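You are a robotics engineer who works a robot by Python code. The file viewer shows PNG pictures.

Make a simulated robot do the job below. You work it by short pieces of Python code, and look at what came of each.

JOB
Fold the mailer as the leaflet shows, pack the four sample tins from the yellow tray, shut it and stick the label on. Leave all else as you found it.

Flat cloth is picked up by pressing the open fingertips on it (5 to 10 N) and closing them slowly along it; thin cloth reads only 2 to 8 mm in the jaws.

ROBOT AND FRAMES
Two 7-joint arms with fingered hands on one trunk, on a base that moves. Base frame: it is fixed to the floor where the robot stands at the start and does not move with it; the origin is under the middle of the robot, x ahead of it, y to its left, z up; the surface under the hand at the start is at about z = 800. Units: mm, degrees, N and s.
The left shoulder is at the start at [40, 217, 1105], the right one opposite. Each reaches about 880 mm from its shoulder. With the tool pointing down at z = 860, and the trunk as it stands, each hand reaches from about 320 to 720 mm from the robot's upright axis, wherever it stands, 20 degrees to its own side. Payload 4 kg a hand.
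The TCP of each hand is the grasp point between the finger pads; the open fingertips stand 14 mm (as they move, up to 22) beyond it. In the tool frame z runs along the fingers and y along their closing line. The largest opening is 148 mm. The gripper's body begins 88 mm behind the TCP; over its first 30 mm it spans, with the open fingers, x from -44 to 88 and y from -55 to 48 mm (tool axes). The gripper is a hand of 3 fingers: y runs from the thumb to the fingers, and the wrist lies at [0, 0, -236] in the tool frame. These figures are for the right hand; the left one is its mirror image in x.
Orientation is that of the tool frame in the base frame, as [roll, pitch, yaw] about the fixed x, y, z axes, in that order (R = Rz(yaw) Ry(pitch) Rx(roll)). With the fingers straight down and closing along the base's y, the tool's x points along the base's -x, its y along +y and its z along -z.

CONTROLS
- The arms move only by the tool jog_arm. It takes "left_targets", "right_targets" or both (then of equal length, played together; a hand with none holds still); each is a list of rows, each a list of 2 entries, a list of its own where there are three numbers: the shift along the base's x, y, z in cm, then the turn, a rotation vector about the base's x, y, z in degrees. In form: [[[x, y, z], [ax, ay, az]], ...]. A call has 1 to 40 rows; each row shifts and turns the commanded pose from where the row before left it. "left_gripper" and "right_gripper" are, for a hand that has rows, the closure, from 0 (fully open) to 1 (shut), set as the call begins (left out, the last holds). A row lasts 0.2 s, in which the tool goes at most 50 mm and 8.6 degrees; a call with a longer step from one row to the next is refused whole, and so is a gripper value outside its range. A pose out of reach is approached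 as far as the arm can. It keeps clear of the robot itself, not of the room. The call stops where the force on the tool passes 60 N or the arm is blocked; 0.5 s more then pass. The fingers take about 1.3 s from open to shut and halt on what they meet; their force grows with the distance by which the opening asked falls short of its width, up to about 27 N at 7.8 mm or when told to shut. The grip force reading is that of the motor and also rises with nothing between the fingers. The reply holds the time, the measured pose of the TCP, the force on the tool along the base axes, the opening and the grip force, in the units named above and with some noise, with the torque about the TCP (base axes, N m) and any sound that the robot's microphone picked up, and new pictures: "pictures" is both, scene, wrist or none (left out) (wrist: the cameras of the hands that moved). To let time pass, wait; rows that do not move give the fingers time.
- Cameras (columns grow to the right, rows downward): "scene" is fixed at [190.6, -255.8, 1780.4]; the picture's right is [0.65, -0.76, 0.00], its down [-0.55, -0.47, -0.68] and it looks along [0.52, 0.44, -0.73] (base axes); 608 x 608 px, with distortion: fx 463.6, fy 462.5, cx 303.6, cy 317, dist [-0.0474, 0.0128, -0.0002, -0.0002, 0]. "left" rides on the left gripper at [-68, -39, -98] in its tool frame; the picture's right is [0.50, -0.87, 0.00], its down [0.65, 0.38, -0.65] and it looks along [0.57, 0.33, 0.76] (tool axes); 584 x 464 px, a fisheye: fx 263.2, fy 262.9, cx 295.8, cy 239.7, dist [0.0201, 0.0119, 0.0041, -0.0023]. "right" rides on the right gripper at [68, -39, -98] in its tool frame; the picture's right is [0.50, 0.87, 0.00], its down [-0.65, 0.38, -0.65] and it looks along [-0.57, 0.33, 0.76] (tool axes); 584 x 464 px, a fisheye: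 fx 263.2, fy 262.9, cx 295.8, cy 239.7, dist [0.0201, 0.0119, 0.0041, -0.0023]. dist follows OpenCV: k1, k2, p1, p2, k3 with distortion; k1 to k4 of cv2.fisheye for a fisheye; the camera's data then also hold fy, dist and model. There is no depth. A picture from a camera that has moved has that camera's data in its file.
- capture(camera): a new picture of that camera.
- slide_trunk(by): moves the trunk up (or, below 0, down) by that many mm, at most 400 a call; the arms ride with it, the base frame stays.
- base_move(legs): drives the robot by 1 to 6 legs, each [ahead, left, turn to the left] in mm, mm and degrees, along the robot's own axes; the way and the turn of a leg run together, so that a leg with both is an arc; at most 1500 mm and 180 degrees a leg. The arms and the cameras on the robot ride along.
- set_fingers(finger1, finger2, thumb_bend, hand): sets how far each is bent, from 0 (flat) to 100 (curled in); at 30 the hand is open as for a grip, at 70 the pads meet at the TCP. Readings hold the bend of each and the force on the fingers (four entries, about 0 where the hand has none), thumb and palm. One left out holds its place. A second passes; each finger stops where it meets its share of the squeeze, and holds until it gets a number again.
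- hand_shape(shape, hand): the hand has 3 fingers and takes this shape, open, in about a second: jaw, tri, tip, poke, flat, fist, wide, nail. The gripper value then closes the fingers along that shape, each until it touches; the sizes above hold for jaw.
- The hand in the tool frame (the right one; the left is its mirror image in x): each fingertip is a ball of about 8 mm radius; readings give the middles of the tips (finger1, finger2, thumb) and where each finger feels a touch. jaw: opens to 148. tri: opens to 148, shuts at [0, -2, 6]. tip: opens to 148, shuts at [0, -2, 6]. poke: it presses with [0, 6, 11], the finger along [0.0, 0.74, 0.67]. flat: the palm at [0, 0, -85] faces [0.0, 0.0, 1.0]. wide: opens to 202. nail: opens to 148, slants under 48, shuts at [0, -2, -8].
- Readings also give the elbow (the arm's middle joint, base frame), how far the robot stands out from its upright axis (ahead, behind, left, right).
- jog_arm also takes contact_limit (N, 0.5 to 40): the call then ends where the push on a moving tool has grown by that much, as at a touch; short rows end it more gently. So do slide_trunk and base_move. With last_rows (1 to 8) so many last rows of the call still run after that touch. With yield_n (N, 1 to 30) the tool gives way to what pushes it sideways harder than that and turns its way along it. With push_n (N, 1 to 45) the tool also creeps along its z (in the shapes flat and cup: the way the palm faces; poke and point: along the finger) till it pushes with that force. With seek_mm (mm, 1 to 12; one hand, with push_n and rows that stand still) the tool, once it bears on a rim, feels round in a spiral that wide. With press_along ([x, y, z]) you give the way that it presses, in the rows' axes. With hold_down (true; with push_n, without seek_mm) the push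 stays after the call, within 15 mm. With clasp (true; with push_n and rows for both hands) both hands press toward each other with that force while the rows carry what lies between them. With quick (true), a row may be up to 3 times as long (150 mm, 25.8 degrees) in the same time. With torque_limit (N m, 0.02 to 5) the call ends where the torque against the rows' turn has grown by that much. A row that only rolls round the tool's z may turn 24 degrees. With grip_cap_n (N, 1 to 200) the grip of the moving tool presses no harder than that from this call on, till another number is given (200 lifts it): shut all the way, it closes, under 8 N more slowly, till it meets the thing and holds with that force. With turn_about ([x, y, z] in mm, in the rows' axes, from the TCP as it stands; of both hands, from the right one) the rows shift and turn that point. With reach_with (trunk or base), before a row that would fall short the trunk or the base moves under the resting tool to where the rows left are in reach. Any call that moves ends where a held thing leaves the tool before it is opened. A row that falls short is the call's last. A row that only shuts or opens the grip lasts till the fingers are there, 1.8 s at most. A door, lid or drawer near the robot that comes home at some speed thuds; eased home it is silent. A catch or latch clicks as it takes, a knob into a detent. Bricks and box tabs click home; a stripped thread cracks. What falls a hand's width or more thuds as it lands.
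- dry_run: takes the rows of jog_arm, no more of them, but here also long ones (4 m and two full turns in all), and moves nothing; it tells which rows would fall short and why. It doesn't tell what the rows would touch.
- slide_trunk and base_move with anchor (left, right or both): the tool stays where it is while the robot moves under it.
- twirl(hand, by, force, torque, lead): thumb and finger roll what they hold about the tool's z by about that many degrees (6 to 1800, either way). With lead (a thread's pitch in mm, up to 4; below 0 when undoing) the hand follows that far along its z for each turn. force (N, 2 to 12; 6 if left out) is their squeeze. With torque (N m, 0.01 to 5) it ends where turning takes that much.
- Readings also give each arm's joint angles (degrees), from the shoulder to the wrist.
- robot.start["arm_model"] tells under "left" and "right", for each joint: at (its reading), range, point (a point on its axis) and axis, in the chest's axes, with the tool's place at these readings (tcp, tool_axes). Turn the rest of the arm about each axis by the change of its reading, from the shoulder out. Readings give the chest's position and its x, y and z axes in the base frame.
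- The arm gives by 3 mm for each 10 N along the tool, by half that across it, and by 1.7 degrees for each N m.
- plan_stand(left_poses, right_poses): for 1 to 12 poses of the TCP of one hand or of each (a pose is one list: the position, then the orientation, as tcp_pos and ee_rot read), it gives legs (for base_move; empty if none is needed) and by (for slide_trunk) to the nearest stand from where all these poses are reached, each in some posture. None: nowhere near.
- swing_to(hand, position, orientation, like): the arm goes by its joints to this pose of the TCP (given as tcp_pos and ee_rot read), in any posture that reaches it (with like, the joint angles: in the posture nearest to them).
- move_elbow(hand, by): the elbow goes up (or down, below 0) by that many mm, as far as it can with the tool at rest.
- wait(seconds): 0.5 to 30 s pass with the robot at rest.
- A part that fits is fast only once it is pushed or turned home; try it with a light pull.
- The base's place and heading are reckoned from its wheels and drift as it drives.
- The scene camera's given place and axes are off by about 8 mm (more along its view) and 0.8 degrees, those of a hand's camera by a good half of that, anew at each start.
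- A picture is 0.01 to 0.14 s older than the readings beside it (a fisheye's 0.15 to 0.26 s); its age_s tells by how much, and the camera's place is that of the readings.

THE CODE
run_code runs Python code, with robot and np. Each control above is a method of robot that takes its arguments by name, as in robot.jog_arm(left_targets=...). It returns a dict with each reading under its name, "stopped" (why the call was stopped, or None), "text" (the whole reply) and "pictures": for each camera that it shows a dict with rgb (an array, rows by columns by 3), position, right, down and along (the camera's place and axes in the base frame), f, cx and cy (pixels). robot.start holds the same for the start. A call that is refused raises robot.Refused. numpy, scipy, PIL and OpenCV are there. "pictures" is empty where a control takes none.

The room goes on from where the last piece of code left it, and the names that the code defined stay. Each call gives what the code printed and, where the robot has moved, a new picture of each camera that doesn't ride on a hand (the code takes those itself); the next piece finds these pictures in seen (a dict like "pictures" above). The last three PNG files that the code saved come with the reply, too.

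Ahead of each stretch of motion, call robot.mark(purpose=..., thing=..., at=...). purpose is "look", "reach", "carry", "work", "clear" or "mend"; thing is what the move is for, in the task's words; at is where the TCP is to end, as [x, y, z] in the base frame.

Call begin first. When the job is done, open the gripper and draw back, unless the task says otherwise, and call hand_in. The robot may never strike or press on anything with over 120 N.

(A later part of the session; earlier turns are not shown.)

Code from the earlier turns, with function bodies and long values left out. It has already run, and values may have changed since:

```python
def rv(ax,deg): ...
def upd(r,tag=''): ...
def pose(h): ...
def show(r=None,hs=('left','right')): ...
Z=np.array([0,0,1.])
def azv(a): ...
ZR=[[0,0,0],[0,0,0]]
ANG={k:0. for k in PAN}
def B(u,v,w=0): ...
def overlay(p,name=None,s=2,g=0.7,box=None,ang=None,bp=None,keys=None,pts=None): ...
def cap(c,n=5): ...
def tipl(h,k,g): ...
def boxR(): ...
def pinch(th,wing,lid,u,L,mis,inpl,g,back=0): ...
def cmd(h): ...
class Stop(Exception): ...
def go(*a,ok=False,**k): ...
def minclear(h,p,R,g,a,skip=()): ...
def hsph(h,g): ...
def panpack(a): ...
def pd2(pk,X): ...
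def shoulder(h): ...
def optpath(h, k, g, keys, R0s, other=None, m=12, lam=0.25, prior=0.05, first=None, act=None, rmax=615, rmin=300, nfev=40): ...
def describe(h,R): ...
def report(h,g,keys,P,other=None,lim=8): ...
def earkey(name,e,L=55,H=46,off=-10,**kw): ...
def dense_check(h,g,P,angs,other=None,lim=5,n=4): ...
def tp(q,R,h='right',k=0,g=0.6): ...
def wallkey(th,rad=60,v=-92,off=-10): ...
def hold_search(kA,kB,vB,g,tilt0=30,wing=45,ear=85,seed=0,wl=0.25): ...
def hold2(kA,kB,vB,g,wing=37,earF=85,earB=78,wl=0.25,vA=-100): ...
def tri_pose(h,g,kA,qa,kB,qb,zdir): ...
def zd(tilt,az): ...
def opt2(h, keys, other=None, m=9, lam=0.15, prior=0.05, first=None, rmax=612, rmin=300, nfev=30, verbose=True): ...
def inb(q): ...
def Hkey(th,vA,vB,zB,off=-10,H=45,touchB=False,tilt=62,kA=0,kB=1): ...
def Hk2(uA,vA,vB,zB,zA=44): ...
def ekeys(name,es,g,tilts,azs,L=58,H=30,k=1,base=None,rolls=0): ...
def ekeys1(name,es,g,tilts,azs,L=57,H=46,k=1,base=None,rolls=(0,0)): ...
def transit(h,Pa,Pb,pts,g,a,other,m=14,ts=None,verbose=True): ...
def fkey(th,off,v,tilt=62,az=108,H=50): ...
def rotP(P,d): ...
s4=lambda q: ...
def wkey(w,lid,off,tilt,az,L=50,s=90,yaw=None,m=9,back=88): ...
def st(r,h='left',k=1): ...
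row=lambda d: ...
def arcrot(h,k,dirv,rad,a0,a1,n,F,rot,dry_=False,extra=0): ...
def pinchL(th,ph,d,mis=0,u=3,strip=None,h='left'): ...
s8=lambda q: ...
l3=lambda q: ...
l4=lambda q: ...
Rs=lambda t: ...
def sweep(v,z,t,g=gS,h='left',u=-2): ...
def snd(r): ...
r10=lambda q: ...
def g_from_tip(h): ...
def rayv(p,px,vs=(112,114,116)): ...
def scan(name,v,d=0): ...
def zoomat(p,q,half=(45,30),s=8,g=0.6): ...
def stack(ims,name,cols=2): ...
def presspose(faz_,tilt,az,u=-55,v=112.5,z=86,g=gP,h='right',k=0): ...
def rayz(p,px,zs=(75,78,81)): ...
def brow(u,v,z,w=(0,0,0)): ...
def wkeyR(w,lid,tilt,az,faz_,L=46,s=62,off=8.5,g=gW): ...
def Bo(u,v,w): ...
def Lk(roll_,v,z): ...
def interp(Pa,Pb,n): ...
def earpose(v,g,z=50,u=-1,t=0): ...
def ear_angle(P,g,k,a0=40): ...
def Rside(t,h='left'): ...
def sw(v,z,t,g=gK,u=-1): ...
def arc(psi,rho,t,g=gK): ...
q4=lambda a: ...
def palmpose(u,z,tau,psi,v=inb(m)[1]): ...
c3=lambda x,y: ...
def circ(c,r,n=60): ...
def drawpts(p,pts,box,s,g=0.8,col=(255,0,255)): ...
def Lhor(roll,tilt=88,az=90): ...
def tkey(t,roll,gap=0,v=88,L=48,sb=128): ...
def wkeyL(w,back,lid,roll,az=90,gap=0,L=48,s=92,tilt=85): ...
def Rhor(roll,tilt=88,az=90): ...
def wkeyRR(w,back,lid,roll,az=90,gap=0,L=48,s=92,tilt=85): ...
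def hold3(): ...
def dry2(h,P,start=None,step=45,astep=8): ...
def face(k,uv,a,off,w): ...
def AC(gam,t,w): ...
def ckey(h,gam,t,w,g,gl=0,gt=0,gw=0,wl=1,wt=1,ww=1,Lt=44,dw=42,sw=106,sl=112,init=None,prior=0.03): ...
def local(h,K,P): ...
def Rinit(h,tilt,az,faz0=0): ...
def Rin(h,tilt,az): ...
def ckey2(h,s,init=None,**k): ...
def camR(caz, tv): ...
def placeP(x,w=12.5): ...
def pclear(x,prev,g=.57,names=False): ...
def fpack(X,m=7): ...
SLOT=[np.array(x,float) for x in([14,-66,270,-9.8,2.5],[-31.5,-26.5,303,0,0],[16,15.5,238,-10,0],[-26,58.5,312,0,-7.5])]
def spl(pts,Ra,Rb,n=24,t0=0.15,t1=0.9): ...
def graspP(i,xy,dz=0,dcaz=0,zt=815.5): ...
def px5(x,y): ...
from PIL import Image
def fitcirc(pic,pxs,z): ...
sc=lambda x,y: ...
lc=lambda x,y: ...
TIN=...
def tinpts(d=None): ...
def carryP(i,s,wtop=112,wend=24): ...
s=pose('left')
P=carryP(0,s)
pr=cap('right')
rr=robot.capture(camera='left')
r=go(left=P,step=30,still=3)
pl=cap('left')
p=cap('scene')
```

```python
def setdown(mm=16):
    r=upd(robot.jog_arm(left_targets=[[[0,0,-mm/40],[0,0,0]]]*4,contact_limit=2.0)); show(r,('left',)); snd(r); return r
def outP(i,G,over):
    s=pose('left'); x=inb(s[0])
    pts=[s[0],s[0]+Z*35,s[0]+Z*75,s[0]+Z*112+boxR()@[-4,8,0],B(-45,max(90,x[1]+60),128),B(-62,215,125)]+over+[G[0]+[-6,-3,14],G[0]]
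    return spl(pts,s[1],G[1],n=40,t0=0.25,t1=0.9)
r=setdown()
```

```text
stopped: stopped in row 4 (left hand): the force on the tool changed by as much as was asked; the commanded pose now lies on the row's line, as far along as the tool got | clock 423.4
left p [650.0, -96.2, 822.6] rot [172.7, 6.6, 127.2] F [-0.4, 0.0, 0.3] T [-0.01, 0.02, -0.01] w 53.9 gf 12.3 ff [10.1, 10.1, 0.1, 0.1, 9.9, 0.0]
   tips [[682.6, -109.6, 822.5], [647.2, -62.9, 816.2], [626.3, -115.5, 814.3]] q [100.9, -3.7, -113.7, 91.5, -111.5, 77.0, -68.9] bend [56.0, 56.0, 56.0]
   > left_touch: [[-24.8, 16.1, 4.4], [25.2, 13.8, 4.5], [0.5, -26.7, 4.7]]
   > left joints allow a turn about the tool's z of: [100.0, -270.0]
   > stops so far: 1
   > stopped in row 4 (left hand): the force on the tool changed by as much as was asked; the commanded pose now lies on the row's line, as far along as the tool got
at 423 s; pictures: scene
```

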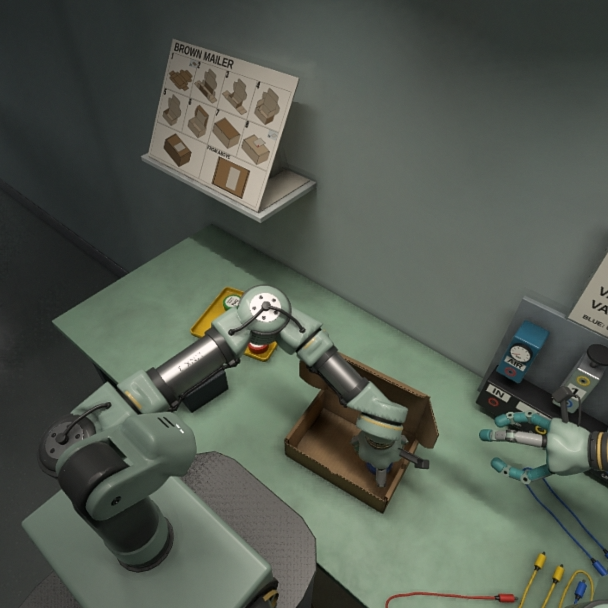

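```python
robot.mark(purpose='clear',thing='blue sample tin',at=[float(x) for x in pose('left')[0]+Z*100])
r=upd(robot.jog_arm(left_targets=[ZR,ZR],left_gripper=0.55)); show(r,('left',)); snd(r)
G=graspP(1,TIN['red'],30,dcaz=-9,zt=817.5)
P=outP(0,G,[[660,320,900]])
dense_check('left',.55,[pose('left')]+P,ANG,('right',)+pose('right')+(.56,),12,1)
print(dry2('left',P))
```

```text
stopped: None | clock 425.2
left p [650.8, -95.9, 822.7] rot [172.8, 6.7, 127.1] F [0.2, -0.3, 1.6] T [-0.02, 0.09, 0.01] w 68.1 gf 0.1 ff [0.1, 0.0, 0.0, 0.0, 2.0, 0.0]
   tips [[688.9, -111.5, 823.6], [645.7, -55.5, 814.3], [618.0, -121.9, 810.4]] q [100.9, -3.7, -113.6, 91.6, -111.5, 77.0, -69.0] bend [52.0, 52.0, 51.0]
   > left_mean force: [0.37, 0.25, 1.33]
   > left_touch: [-, -, [4.7, -45.6, 13.8]]
   > right_mean force: [0.21, -0.07, -0.01]
   > left joints allow a turn about the tool's z of: [100.0, -270.0]
   > stops so far: 1
{'0:lid/f0p': 12.0, '0:tuck/wrist': 5.0, '0:stripR/f2p': 6.0, '0:inR/f2p': 5.0, '1:tuck/wrist': 5.0, '1:stripR/f2m': 9.0, '1:inR/f2m': 9.0, '2:tuck/wrist': 6.0, '3:tuck/wrist': 8.0}
every row is in reach
at 425 s; pictures: scene
```

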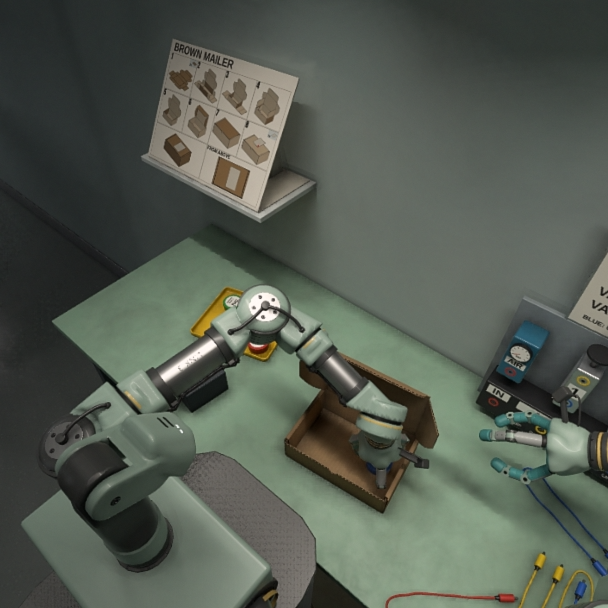

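```python
robot.mark(purpose='reach',thing='red sample tin',at=[float(x) for x in G[0]-Z*30])
r=go(left=P,step=34,still=2)
show(r,('left',)); snd(r)
pl=cap('left'); p=cap('scene')
overlay(p,'s1.png',4,0.7,(220,280,500,560),pts=np.array(circ(B(14,-66,24),28.7)))
tipring=np.vstack([circ(G[0]-Z*30+G[1]@tipl('left',k,.55)-Z*2,8,16) for k in range(3)])
Image.fromarray(drawpts(pl,np.vstack([tinpts(),tipring]),(0,0,584,464),2)).save('s2.png')
```

```text
stopped: None | clock 430.6
left p [726.6, 340.0, 851.8] rot [179.9, 0.0, 151.3] F [0.0, -0.2, 0.2] T [-0.02, -0.02, -0.01] w 67.9 gf 0.1 ff [0.0, 0.0, 0.0, 0.1, 0.0, 0.0]
   tips [[768.4, 341.1, 845.1], [704.4, 374.5, 845.1], [706.1, 303.6, 845.9]] q [107.3, 46.2, -123.1, 85.7, -100.3, 83.9, -109.2] bend [52.0, 52.0, 51.0]
   > left_mean force: [0.04, 0.11, 0.02]
   > right_mean force: [0.05, -0.06, 0.14]
   > left joints allow a turn about the tool's z of: [60.0, -290.0]
   > stops so far: 1
at 431 s; pictures: scene, s1.png, s2.png
```

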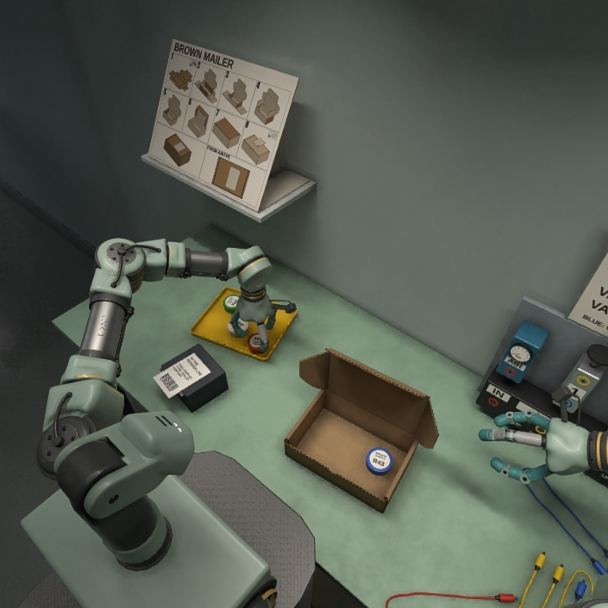

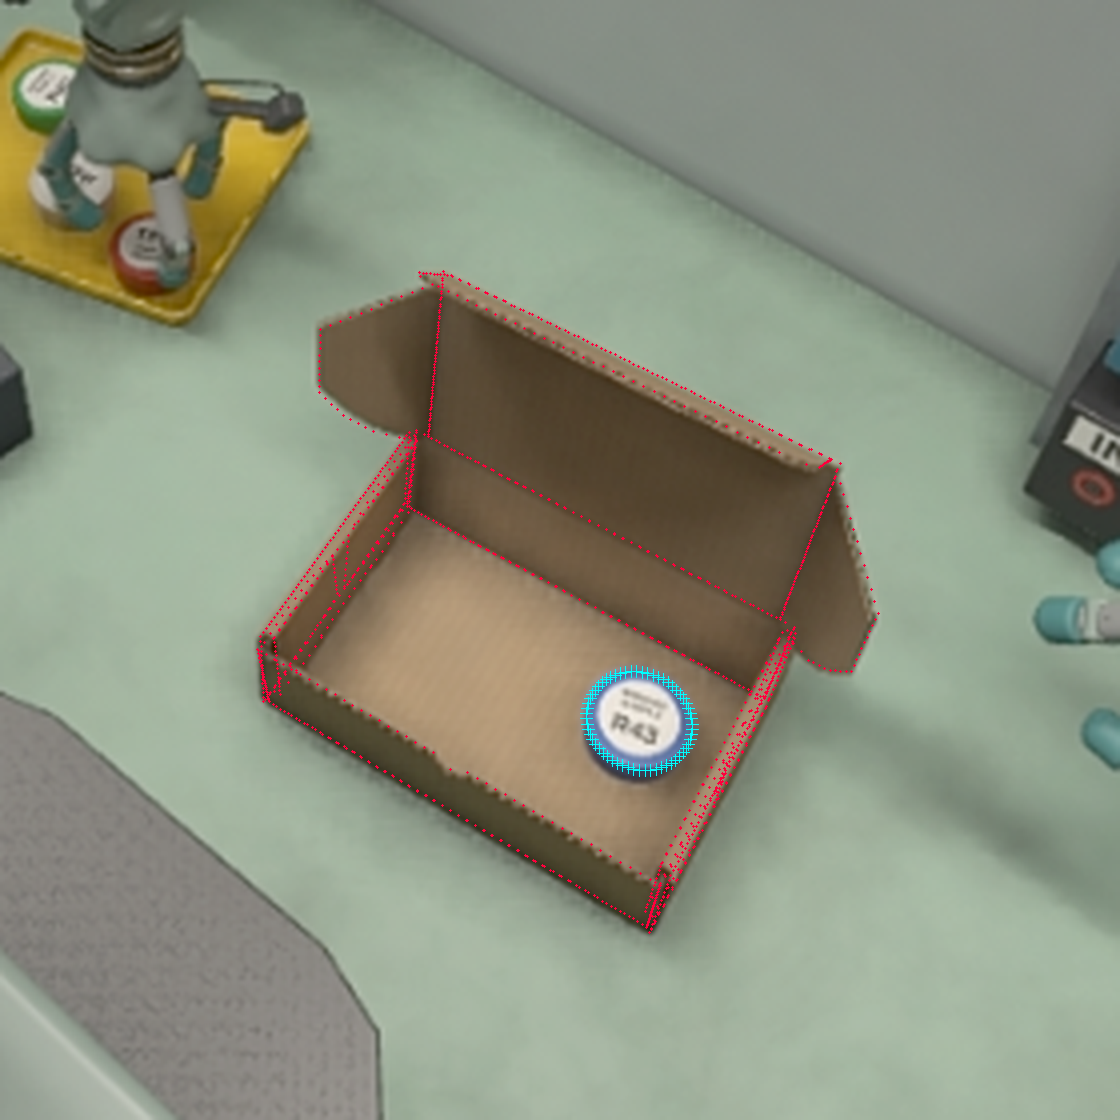

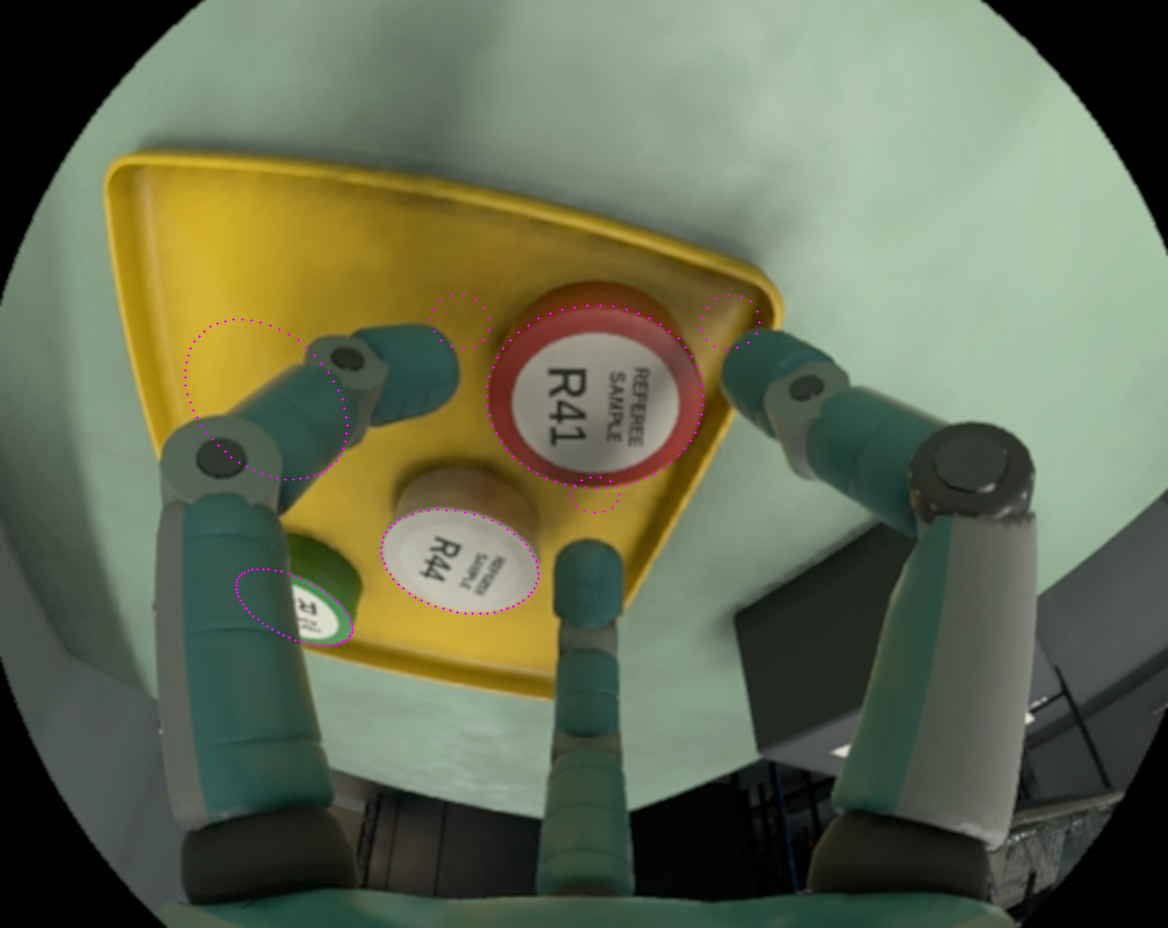

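```python
G0=graspP(1,TIN['red']+[0.3,0.5,0],0,dcaz=-9,zt=818.5)
r=go(left=[G0],step=8,still=1)
show(r,('left',))
r=upd(robot.jog_arm(left_targets=[ZR]*4,left_gripper=1.0,grip_cap_n=12))
show(r,('left',)); snd(r)
def carryP(i,s,wtop=112,wend=24,mid=None):
    x=SLOT[i]; Pp=placeP(x,wend); Pt=placeP(x,wtop)
    mid=mid or [min(s[0][0]-45,735),min(s[0][1]-25,330),890]
    pts=[s[0],s[0]+[0,0,26],s[0]+[-8,-4,36],mid,B(-62,215,125),B(-45,max(100,x[1]+70),128),Pt[0]+Z*14+boxR()@[-4,8,0],Pt[0]-Z*25,Pp[0]+Z*30,Pp[0]]
    return spl(pts,s[1],Pp[1],n=44,t0=0.12,t1=0.72)
s=pose('left'); P=carryP(1,s)
dense_check('left',.62,[s]+P,ANG,('right',)+pose('right')+(.56,),12,1)
print(dry2('left',P)); print(pclear(SLOT[1],SLOT[:1],.56,True))
```

```text
stopped: None | clock 431.9
left p [727.2, 342.1, 825.3] rot [179.9, 0.0, 151.3] F [-0.2, 0.6, -0.5] T [0.02, 0.0, -0.02] w 67.9 gf 0.0 ff [0.0, 0.1, 0.0, 0.1, 0.0, 0.0]
   tips [[769.0, 343.2, 818.6], [705.0, 376.6, 818.6], [706.7, 305.7, 819.4]] q [104.0, 46.1, -122.8, 84.9, -100.9, 81.0, -108.1] bend [52.0, 52.0, 51.0]
   > left joints allow a turn about the tool's z of: [60.0, -310.0]
   > stops so far: 1
stopped: None | clock 433.5
left p [727.5, 341.9, 825.2] rot [179.9, 0.0, 151.3] F [0.6, -0.8, 0.6] T [-0.03, 0.03, 0.01] w 52.9 gf 12.3 ff [9.8, 10.3, 0.1, 0.0, 10.6, 0.1]
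   tips [[761.4, 343.1, 819.9], [709.8, 371.2, 819.4], [710.9, 312.9, 818.5]] q [104.0, 46.1, -122.8, 84.9, -100.9, 81.0, -108.1] bend [56.0, 56.0, 55.0]
   > left_mean force: [0.09, -0.18, 0.06]
   > left_touch: [[-24.5, 14.1, 5.7], [25.3, 14.4, 6.5], [0.2, -29.1, 6.6]]
   > right_mean force: [0.08, -0.08, -0.04]
   > left joints allow a turn about the tool's z of: [60.0, -310.0]
   > stops so far: 1
{'0:TRAY1/f2T': -1.0, '1:TRAY1/f2T': 12.0, '16:wingL/cam': 10.0, '17:wingL/cam': 10.0, '42:front/f1m': 11.0, '42:tuck/wrist': 10.0, '43:front/f1p': 9.0, '43:tuck/wrist': 11.0}
every row is in reach
['0:front/f1p 6', 'tin/f0d 5']
at 434 s; pictures: scene
```

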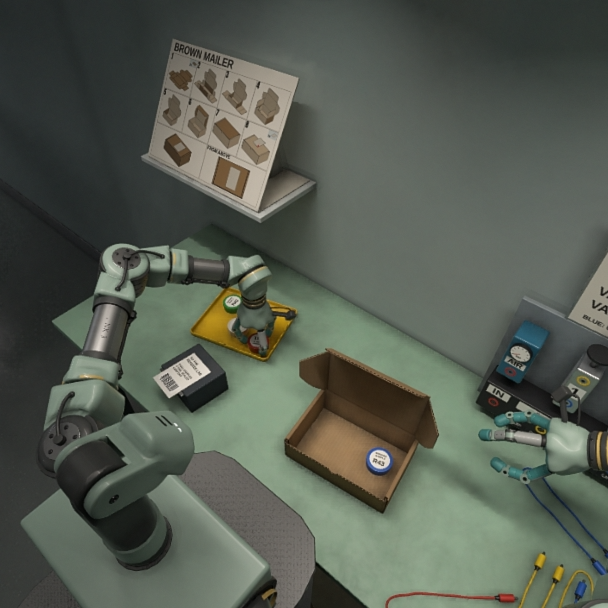

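```python
SLOT[1]=np.array([-31,-23.5,303,0,0.]); SLOT[2]=np.array([20,13.5,238,-11,0.]); SLOT[3]=np.array([-26,57.5,312,0,-7.5])
def carryP(i,s,wtop=112,wend=24,mid=None,uw=-75):
    x=SLOT[i]; Pp=placeP(x,wend); Pt=placeP(x,wtop)
    mid=mid or [min(s[0][0]-45,735),min(s[0][1]-25,330),890]
    pts=[s[0],s[0]+[0,0,26],s[0]+[-8,-4,36],mid,B(uw,225,125),B(uw+25,max(100,x[1]+70),128),Pt[0]+Z*14+boxR()@[-4,8,0],Pt[0]-Z*25,Pp[0]+Z*30,Pp[0]]
    return spl(pts,s[1],Pp[1],n=44,t0=0.12,t1=0.72)
P=carryP(1,s,wend=23)
dense_check('left',.62,[s]+P,ANG,('right',)+pose('right')+(.56,),12,1)
robot.mark(purpose='carry',thing='red sample tin',at=[float(x) for x in placeP(SLOT[1],16)[0]])
r=go(left=P,step=30,still=1)
show(r,('left',)); snd(r)
r=setdown(14)
pl=cap('left'); overlay(pl,'s2.png',2,0.7)
```

```text
{'0:TRAY1/f2T': -1.0, '41:tuck/wrist': 11.0, '42:front/f1m': 12.0, '42:tuck/wrist': 10.0, '43:front/f1p': 9.0, '43:tuck/wrist': 11.0}
stopped: None | clock 438.9
left p [600.6, -59.2, 832.5] rot [180.0, 0.0, 160.8] F [0.5, -0.2, 0.1] T [0.04, 0.0, 0.0] w 52.8 gf 12.5 ff [9.7, 9.6, 0.1, 0.1, 11.5, 0.1]
   tips [[633.4, -54.0, 826.3], [578.8, -34.1, 826.7], [589.0, -90.5, 825.9]] q [100.7, 2.4, -110.6, 99.6, -105.8, 81.2, -38.6] bend [56.0, 56.0, 55.0]
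   > left_touch: [[-24.9, 13.9, 6.4], [25.2, 14.8, 6.0], [-1.1, -28.7, 7.1]]
   > left joints allow a turn about the tool's z of: [130.0, -240.0]
   > stops so far: 1
stopped: stopped in row 4 (left hand): the force on the tool changed by as much as was asked; the commanded pose now lies on the row's line, as far along as the tool got | clock 440.2
left p [600.4, -57.9, 824.2] rot [-179.9, -0.1, 160.8] F [0.0, 0.0, -0.1] T [0.01, 0.0, -0.03] w 53.4 gf 11.9 ff [9.8, 10.5, 0.0, 0.1, 12.2, 0.0]
   tips [[633.2, -52.7, 817.9], [579.1, -33.4, 818.9], [588.7, -90.6, 818.0]] q [100.1, 2.5, -111.0, 99.7, -106.3, 80.7, -38.3] bend [57.0, 56.0, 55.0]
   > left_touch: [[-25.3, 12.7, 6.2], [24.2, 12.5, 5.6], [0.3, -30.0, 5.8]]
   > left joints allow a turn about the tool's z of: [130.0, -240.0]
   > stops so far: 1
   > stopped in row 4 (left hand): the force on the tool changed by as much as was asked; the commanded pose now lies on the row's line, as far along as the tool got
at 440 s; pictures: scene, s2.png
```

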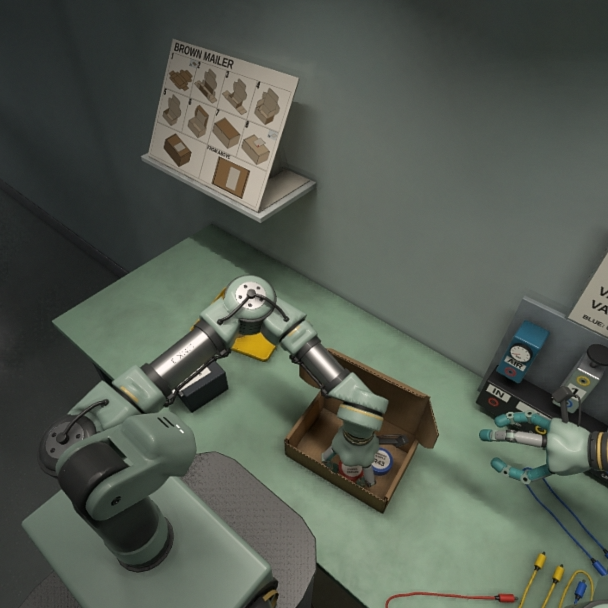

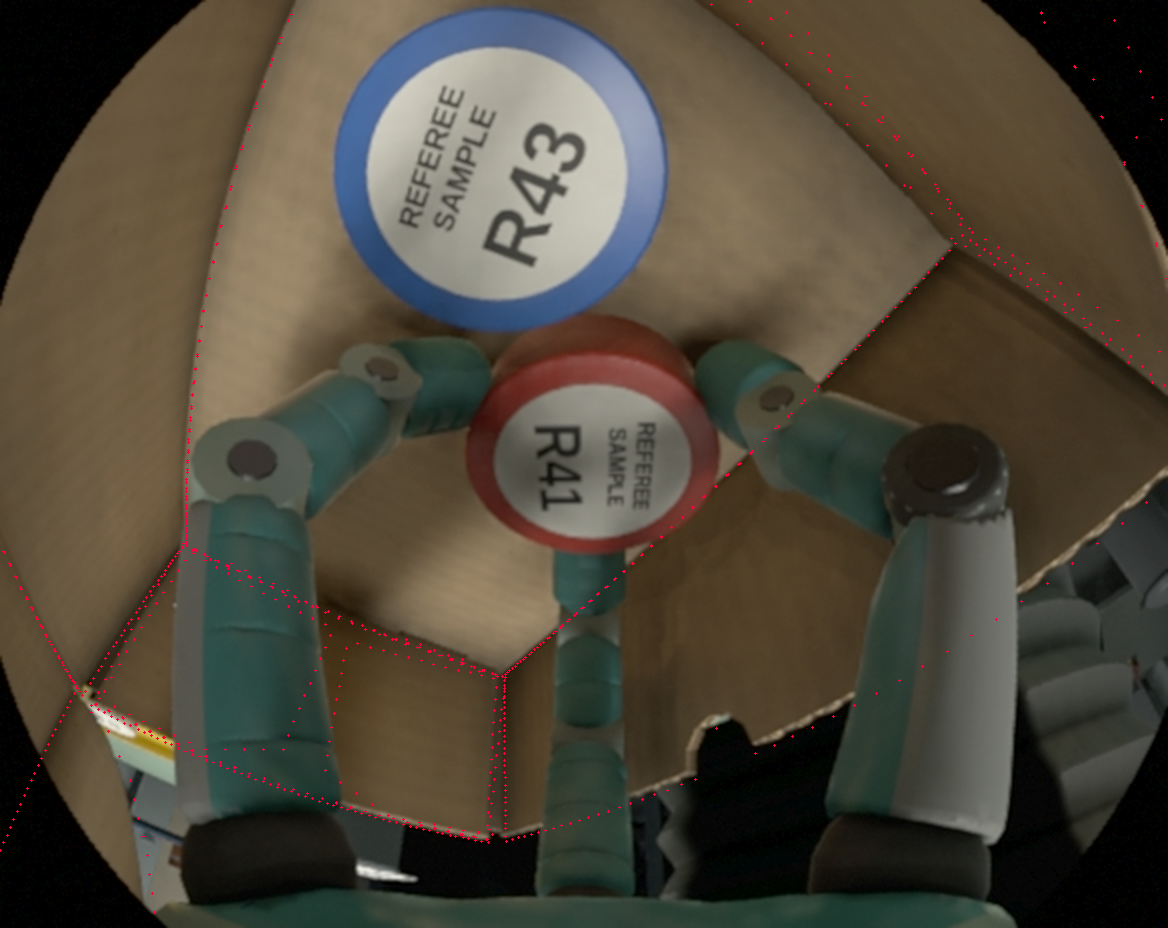

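```python
def graspP(i,xy,dz=0,dcaz=0,zt=817.5,tmax=6.8):
    x=SLOT[i]; tv=x[3:5]*min(1,tmax/max(1e-6,np.hypot(*x[3:5]))); R=rv(Z,dcaz)@camR(x[2],tv)
    return np.array([xy[0],xy[1],zt+dz])-6*R[:,2],R
def outP(i,G,over,uw=-75):
    s=pose('left'); x=inb(s[0])
    pts=[s[0],s[0]+Z*35,s[0]+Z*75,s[0]+Z*112+boxR()@[-4,8,0],B(uw+25,max(100,x[1]+70),128),B(uw,225,125)]+over+[G[0]+[-6,-5,16],G[0]]
    return spl(pts,s[1],G[1],n=40,t0=0.25,t1=0.9)
G=graspP(2,TIN['white'],28,dcaz=25,zt=818)
P=outP(1,G,[[670,350,900]])
dense_check('left',.55,[pose('left')]+P,ANG,('right',)+pose('right')+(.56,),12,1)
t=dry2('left',P); print(t)
assert 'every row' in t
robot.mark(purpose='clear',thing='red sample tin',at=[float(x) for x in pose('left')[0]+Z*100])
r=upd(robot.jog_arm(left_targets=[ZR,ZR],left_gripper=0.56)); show(r,('left',)); snd(r)
```

```text
{'0:front/f1m': 9.0, '0:tuck/wrist': 10.0, '1:tuck/wrist': 11.0, '39:TRAY1/f2T': 7.0, '39:TRAY2/f2T': 7.0}
every row is in reach
stopped: None | clock 441.4
left p [600.1, -59.2, 823.9] rot [180.0, 0.0, 160.8] F [0.1, 0.2, 0.2] T [0.02, 0.03, -0.01] w 65.1 gf 0.1 ff [0.1, 0.0, 0.1, 0.0, 0.0, 0.0]
   tips [[639.6, -51.9, 817.2], [573.5, -28.5, 818.2], [586.5, -96.8, 817.7]] q [100.1, 2.3, -111.0, 99.6, -106.3, 80.7, -38.2] bend [53.0, 53.0, 52.0]
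   > left_mean force: [-0.23, -0.06, -0.16]
   > right_mean force: [0.18, 0.13, -0.08]
   > left joints allow a turn about the tool's z of: [130.0, -240.0]
   > stops so far: 1
at 441 s; pictures: scene
```

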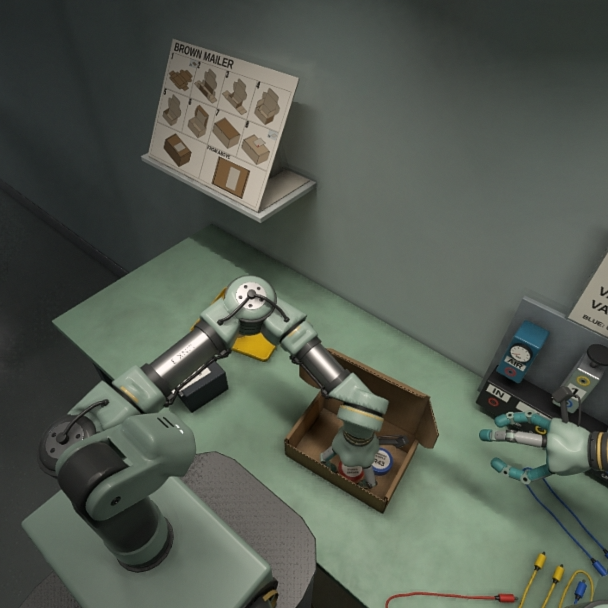

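```python
robot.mark(purpose='reach',thing='white sample tin',at=[float(x) for x in G[0]-Z*28])
r=go(left=P,step=34,still=2)
show(r,('left',)); snd(r)
pl=cap('left'); p=cap('scene')
overlay(p,'s1.png',4,0.7,(220,280,500,560),pts=np.vstack([circ(B(x[0],x[1],24),28.7,16) for x in SLOT]))
tipring=np.vstack([circ(G[0]-Z*28+G[1]@tipl('left',k,.54),8,16) for k in range(3)])
Image.fromarray(drawpts(pl,np.vstack([tinpts({k:TIN[k] for k in('white','green')}),tipring]),(0,0,584,464),2)).save('s2.png')
```

```text
stopped: None | clock 446.8
left p [732.7, 423.8, 853.0] rot [173.3, 0.1, 120.4] F [-0.4, 0.1, 0.6] T [0.01, -0.01, -0.03] w 65.2 gf 0.0 ff [0.1, 0.0, 0.1, 0.1, 0.0, 0.0]
   tips [[768.1, 404.1, 848.7], [732.9, 464.7, 849.6], [698.0, 403.1, 842.9]] q [109.4, 53.1, -126.3, 83.8, -104.2, 79.6, -145.5] bend [53.0, 53.0, 52.0]
   > left_mean force: [0.42, 0.11, 0.21]
   > right_mean force: [0.25, -0.47, -0.23]
   > left joints allow a turn about the tool's z of: [20.0, -330.0]
   > stops so far: 1
at 447 s; pictures: scene, s1.png, s2.png
```

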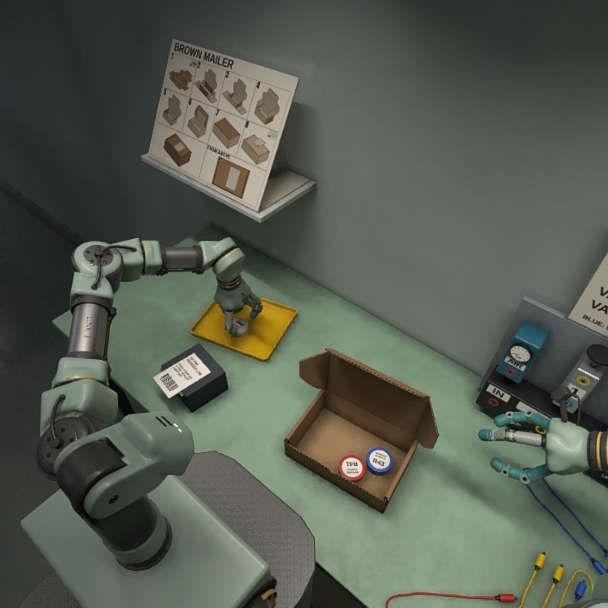

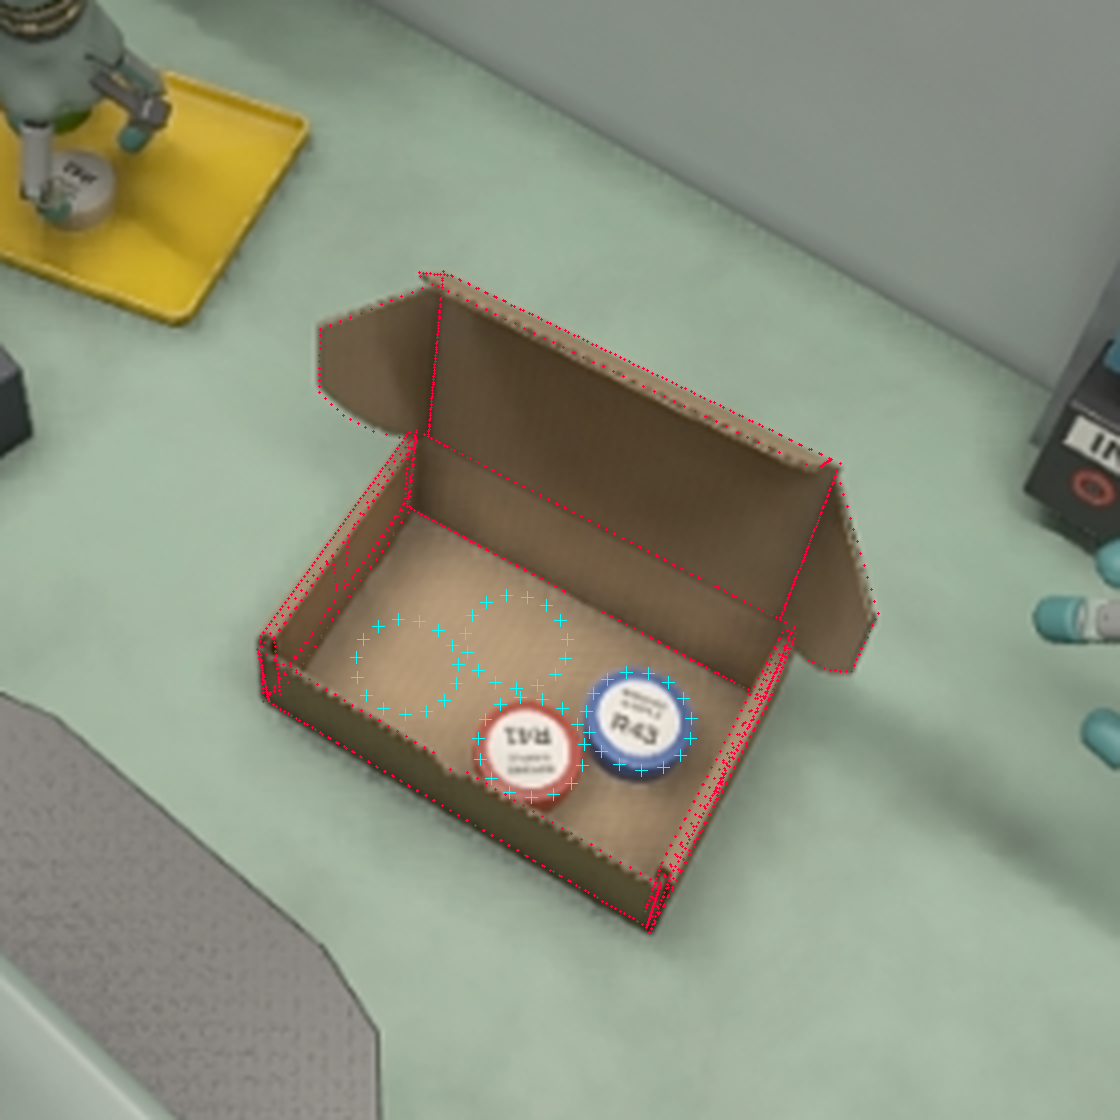

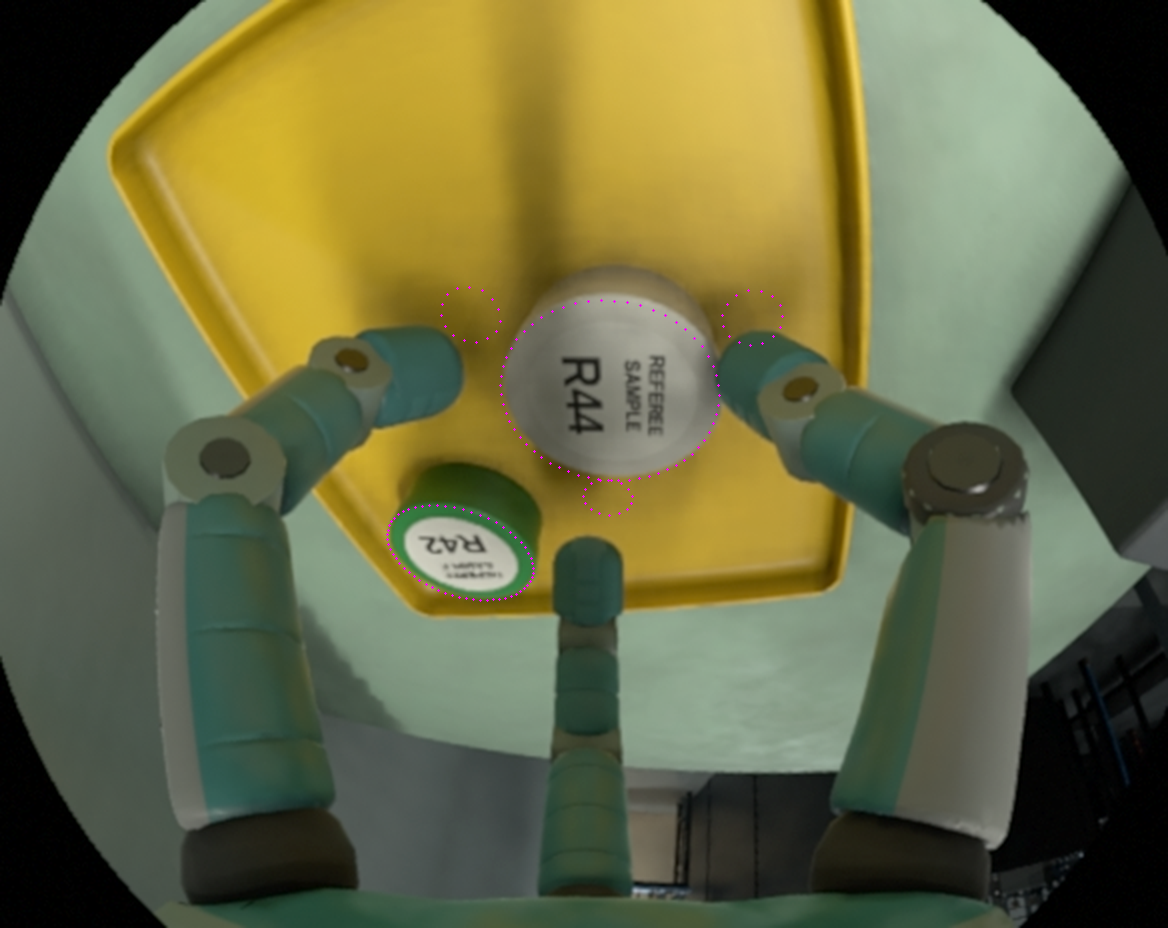

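```python
G0=graspP(2,TIN['white']+[-0.3,-0.8,0],0,dcaz=25,zt=817.7)
r=go(left=[G0],step=8,still=1,lg=0.52)
show(r,('left',))
r=upd(robot.jog_arm(left_targets=[ZR]*4,left_gripper=1.0,grip_cap_n=12))
show(r,('left',)); snd(r)
s=pose('left'); P=carryP(2,s,wend=25,mid=[680,360,895],uw=-60)
dense_check('left',.62,[s]+P,ANG,('right',)+pose('right')+(.56,),12,1)
print(dry2('left',P)); print(pclear(SLOT[2],SLOT[:2],.56,True))
```

```text
stopped: None | clock 448.1
left p [731.6, 422.0, 823.9] rot [173.4, 0.1, 120.3] F [-0.3, 0.6, 2.2] T [0.0, 0.06, 0.01] w 71.0 gf 0.1 ff [0.0, 0.1, 0.1, 0.0, 1.8, 0.0]
   tips [[769.7, 400.4, 820.8], [732.6, 466.1, 821.1], [695.5, 400.9, 813.4]] q [105.7, 52.9, -125.8, 83.8, -104.9, 76.1, -143.1] bend [51.0, 51.0, 51.0]
   > left_touch: [-, -, [-0.4, -46.5, 14.0]]
   > left joints allow a turn about the tool's z of: [30.0, -340.0]
   > stops so far: 1
stopped: None | clock 449.6
left p [732.2, 421.7, 822.6] rot [173.4, 0.0, 120.3] F [0.6, 0.2, 0.0] T [0.01, -0.02, 0.0] w 53.6 gf 12.1 ff [9.0, 10.4, 0.0, 0.1, 11.0, 0.0]
   tips [[760.8, 406.4, 820.1], [733.2, 457.0, 818.5], [704.6, 405.4, 814.2]] q [105.6, 53.0, -125.8, 83.8, -104.9, 76.0, -143.1] bend [57.0, 55.0, 56.0]
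   > left_mean force: [-0.44, -0.04, 0.77]
   > left_touch: [[-23.9, 14.1, 5.1], [26.4, 14.7, 5.3], [0.5, -28.7, 5.0]]
   > right_mean force: [0.35, -0.12, -0.01]
   > left joints allow a turn about the tool's z of: [30.0, -340.0]
   > stops so far: 1
{'0:TRAY1/f2T': -4.0, '0:TRAY2/f2T': -7.0, '1:TRAY1/f2T': 7.0, '1:TRAY2/f2T': 6.0, '38:tuck/wrist': 12.0, '39:tuck/wrist': 9.0, '40:tuck/wrist': 6.0, '41:tuck/wrist': 6.0, '42:tuck/wrist': 5.0, '43:base/f2T': 10.0, '43:tuck/wrist': 6.0}
every row is in reach
['tin/f2m 2', '30:tuck/wrist 5', '60:tuck/wrist 6']
at 450 s; pictures: scene
```

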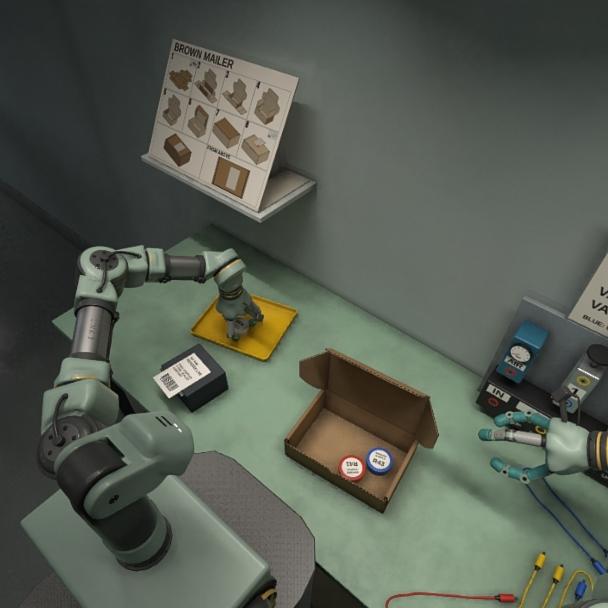

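```python
for c in(226,230,234):
    x=SLOT[2].copy(); x[2]=c; print(c,pclear(x,SLOT[:2],.56,True))
SLOT[2][2]=229; SLOT[2][3]=-10.8
P=carryP(2,s,wend=24,mid=[680,360,895],uw=-60)
robot.mark(purpose='carry',thing='white sample tin',at=[float(x) for x in placeP(SLOT[2],16)[0]])
r=go(left=P,step=30,still=1)
show(r,('left',)); snd(r)
r=setdown(14)
pl=cap('left'); overlay(pl,'s2.png',2,0.7)
```

```text
226 ['tin/f0d 2', '30:tuck/wrist 5', '60:tuck/wrist 6']
230 ['tin/f0d 4', '30:tuck/wrist 5', '60:tuck/wrist 6']
234 ['tin/f0d 7', 'tin/f2m 5', '30:tuck/wrist 5', '60:tuck/wrist 6']
stopped: None | clock 455.5
left p [646.0, -16.5, 832.6] rot [169.5, -2.4, 86.7] F [1.0, -0.2, -0.8] T [-0.01, -0.02, 0.02] w 52.9 gf 11.3 ff [8.1, 10.5, 0.0, 0.0, 12.9, 0.0]
   tips [[660.1, -45.0, 829.1], [664.7, 12.8, 832.1], [614.2, -14.0, 820.9]] q [103.6, 6.7, -115.2, 104.0, -115.8, 79.0, -108.8] bend [57.0, 56.0, 56.0]
   > left_touch: [[-23.1, 13.4, 3.4], [26.4, 13.3, 5.0], [0.4, -29.3, 6.0]]
   > left joints allow a turn about the tool's z of: [70.0, -310.0]
   > stops so far: 1
stopped: stopped in row 4 (left hand): the force on the tool changed by as much as was asked; the commanded pose now lies on the row's line, as far along as the tool got | clock 456.9
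left p [646.8, -15.4, 823.7] rot [169.6, -2.4, 86.6] F [0.4, 0.4, -0.1] T [0.02, 0.0, -0.03] w 53.2 gf 12.2 ff [7.6, 11.1, 0.0, 0.1, 12.5, 0.1]
   tips [[659.6, -45.1, 820.3], [665.6, 13.9, 823.2], [615.0, -12.8, 812.1]] q [102.7, 6.5, -115.7, 103.7, -116.4, 78.5, -108.4] bend [57.0, 56.0, 56.0]
   > left_touch: [[-24.2, 11.6, 3.9], [27.5, 13.4, 3.3], [-0.6, -28.4, 5.3]]
   > left joints allow a turn about the tool's z of: [70.0, -310.0]
   > stops so far: 1
   > stopped in row 4 (left hand): the force on the tool changed by as much as was asked; the commanded pose now lies on the row's line, as far along as the tool got
at 457 s; pictures: scene, s2.png
```

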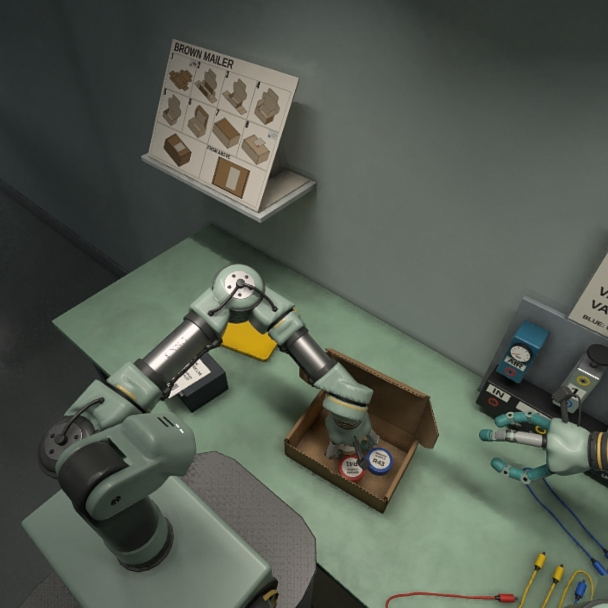

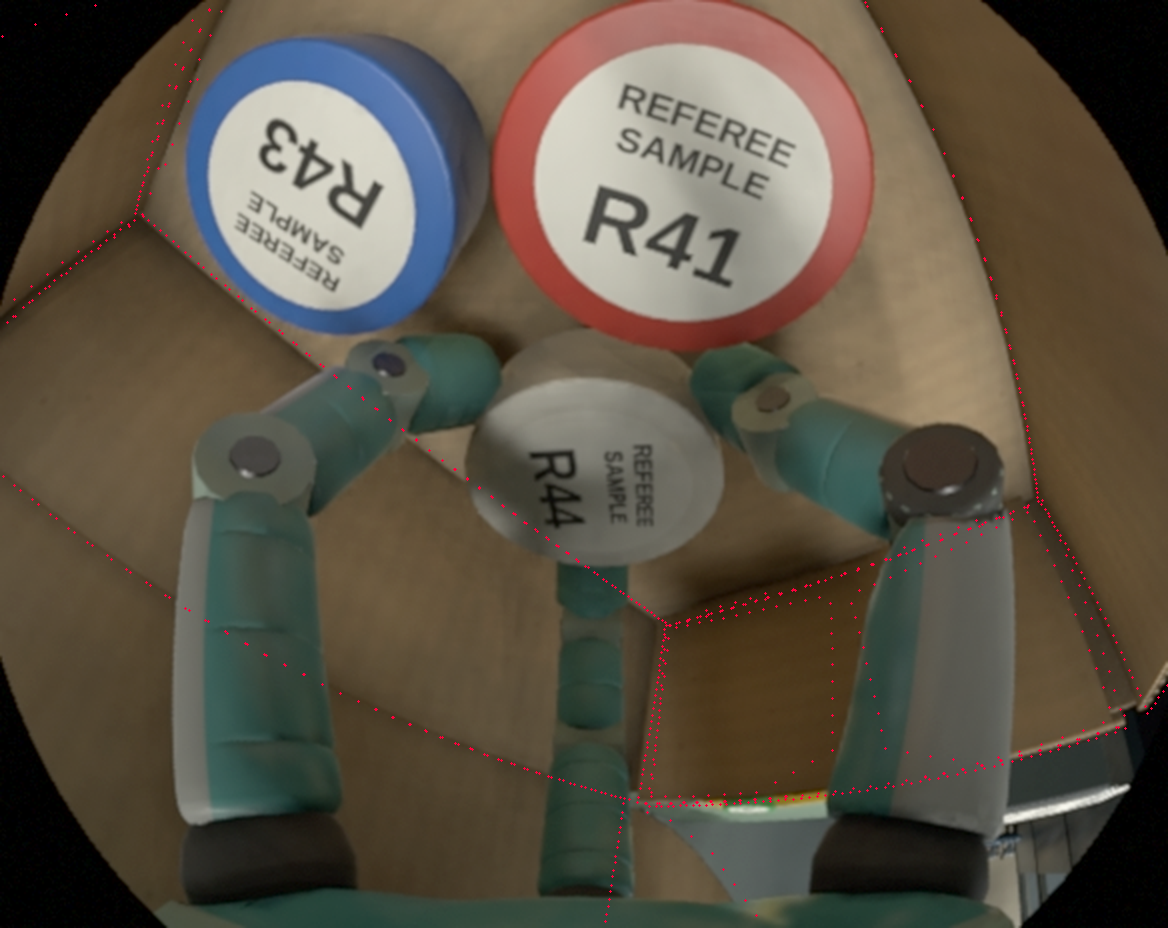

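```python
G0=graspP(3,TIN['green']+[-0.5,-0.3,0],0,dcaz=22,zt=818,tmax=3.5)
Rpre=rv(np.cross(Z,azv(200)),7)@G0[1]
Gp=(np.array([TIN['green'][0]-1,TIN['green'][1],839])-6*Rpre[:,2],Rpre)
s=pose('left'); s=(s[0]+Z*1.5,s[1]); x=inb(s[0]); uw=-62
P=spl([s[0],s[0]+Z*35,s[0]+Z*75,s[0]+Z*112+boxR()@[-6,8,0],B(uw+25,100,128),B(uw,225,125),[670,370,895],Gp[0]+[-22,-26,8],Gp[0]],s[1],Gp[1],n=40,t0=0.22,t1=0.92)
dense_check('left',.55,[s]+P+[G0],ANG,('right',)+pose('right')+(.56,),22,1)
t=dry2('left',P+[G0]); print(t)
print(describe('left',G0[1]),[(G0[0]+G0[1]@tipl('left',k,.53)).round() for k in range(3)],[(Gp[0]+Gp[1]@tipl('left',k,.53)).round() for k in range(3)])
```

```text
{'0:base/f2T': 20.0, '0:back/f1m': 20.0, '0:lid/f1p': 19.0, '0:tuck/wrist': 3.0, '0:table/f2T': 22.0, '1:back/f1m': 21.0, '1:lid/f1p': 20.0, '1:tuck/wrist': 4.0, '2:lid/f1p': 20.0, '2:tuck/wrist': 4.0, '3:lid/f1p': 21.0, '3:tuck/wrist': 10.0, '4:tuck/wrist': 13.0, '5:tuck/wrist': 17.0, '24:DISP2/f1T': 21.0, '25:DISP2/f1T': 19.0, '26:DISP2/f1T': 19.0, '35:TRAY1/f2T': 21.0, '35:TRAY2/f2T': 20.0, '36:TRAY2/f2T': 15.0, '37:TRAY2/f2T': 11.0, '38:TRAY2/f2T': 6.0, '39:TRAY2/f2T': 2.0, '39:SHELF/wrist': 17.0, '40:table/f2T': 8.0, '40:TRAY2/f0d': -8.0, '40:SHELF/wrist': 21.0}
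every row is in reach
tilt 4 az 299 [array([819., 527., 819.]), array([746., 512., 820.]), array([795., 457., 816.])] [array([818., 527., 844.]), array([746., 513., 837.]), array([795., 457., 836.])]
at 457 s; pictures: scene
```

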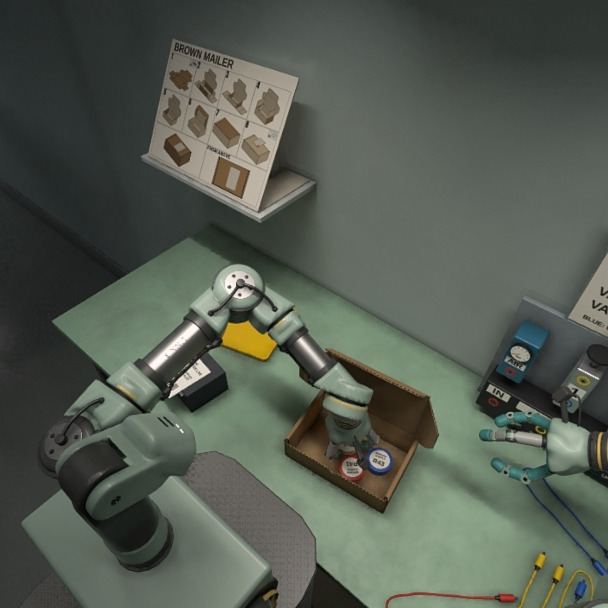

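```python
robot.mark(purpose='clear',thing='white sample tin',at=[float(x) for x in pose('left')[0]+Z*100])
r=upd(robot.jog_arm(left_targets=[[[0,0,0.1],[0,0,0]],ZR],left_gripper=0.565)); show(r,('left',)); snd(r)
robot.mark(purpose='reach',thing='green sample tin',at=[float(x) for x in G0[0]])
r=go(left=P,step=33,still=2)
show(r,('left',)); snd(r)
pl=cap('left'); p=cap('scene')
overlay(p,'s1.png',4,0.7,(220,280,500,560),pts=np.vstack([circ(B(x[0],x[1],23),28.7,16) for x in SLOT]))
tipring=np.vstack([circ(G0[0]+G0[1]@tipl('left',k,.54),8,16) for k in range(3)])
Image.fromarray(drawpts(pl,np.vstack([tinpts({k:TIN[k] for k in('green',)}),tipring]),(0,0,584,464),2)).save('s2.png')
```

```text
stopped: None | clock 457.9
left p [646.6, -14.4, 824.0] rot [169.5, -2.4, 86.6] F [-0.4, -0.8, 1.9] T [-0.04, -0.01, 0.0] w 62.6 gf 0.1 ff [0.0, 0.0, 0.1, 0.0, 1.0, 0.0]
   tips [[663.2, -48.2, 819.6], [668.1, 20.2, 823.4], [608.9, -11.1, 811.1]] q [102.8, 6.5, -115.7, 103.8, -116.5, 78.5, -108.3] bend [54.0, 53.0, 53.0]
   > left_touch: [-, -, [-5.7, -42.3, 13.9]]
   > left joints allow a turn about the tool's z of: [70.0, -310.0]
   > stops so far: 1
stopped: None | clock 464.5
left p [785.9, 496.0, 846.6] rot [175.4, 5.8, -168.8] F [-0.6, 0.3, 0.0] T [-0.01, -0.03, 0.02] w 64.1 gf 0.1 ff [0.1, 0.0, 0.0, 0.0, 0.0, 0.1]
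   tips [[815.4, 522.5, 845.1], [747.9, 509.0, 838.9], [794.0, 457.6, 836.6]] q [98.7, 47.3, -116.7, 55.3, -104.7, 86.1, -97.1] bend [53.0, 53.0, 52.0]
   > left_mean force: [-0.06, 0.3, 0.15]
   > right_mean force: [0.0, -0.07, -0.03]
   > left joints allow a turn about the tool's z of: [70.0, -270.0]
   > stops so far: 1
at 464 s; pictures: scene, s1.png, s2.png
```

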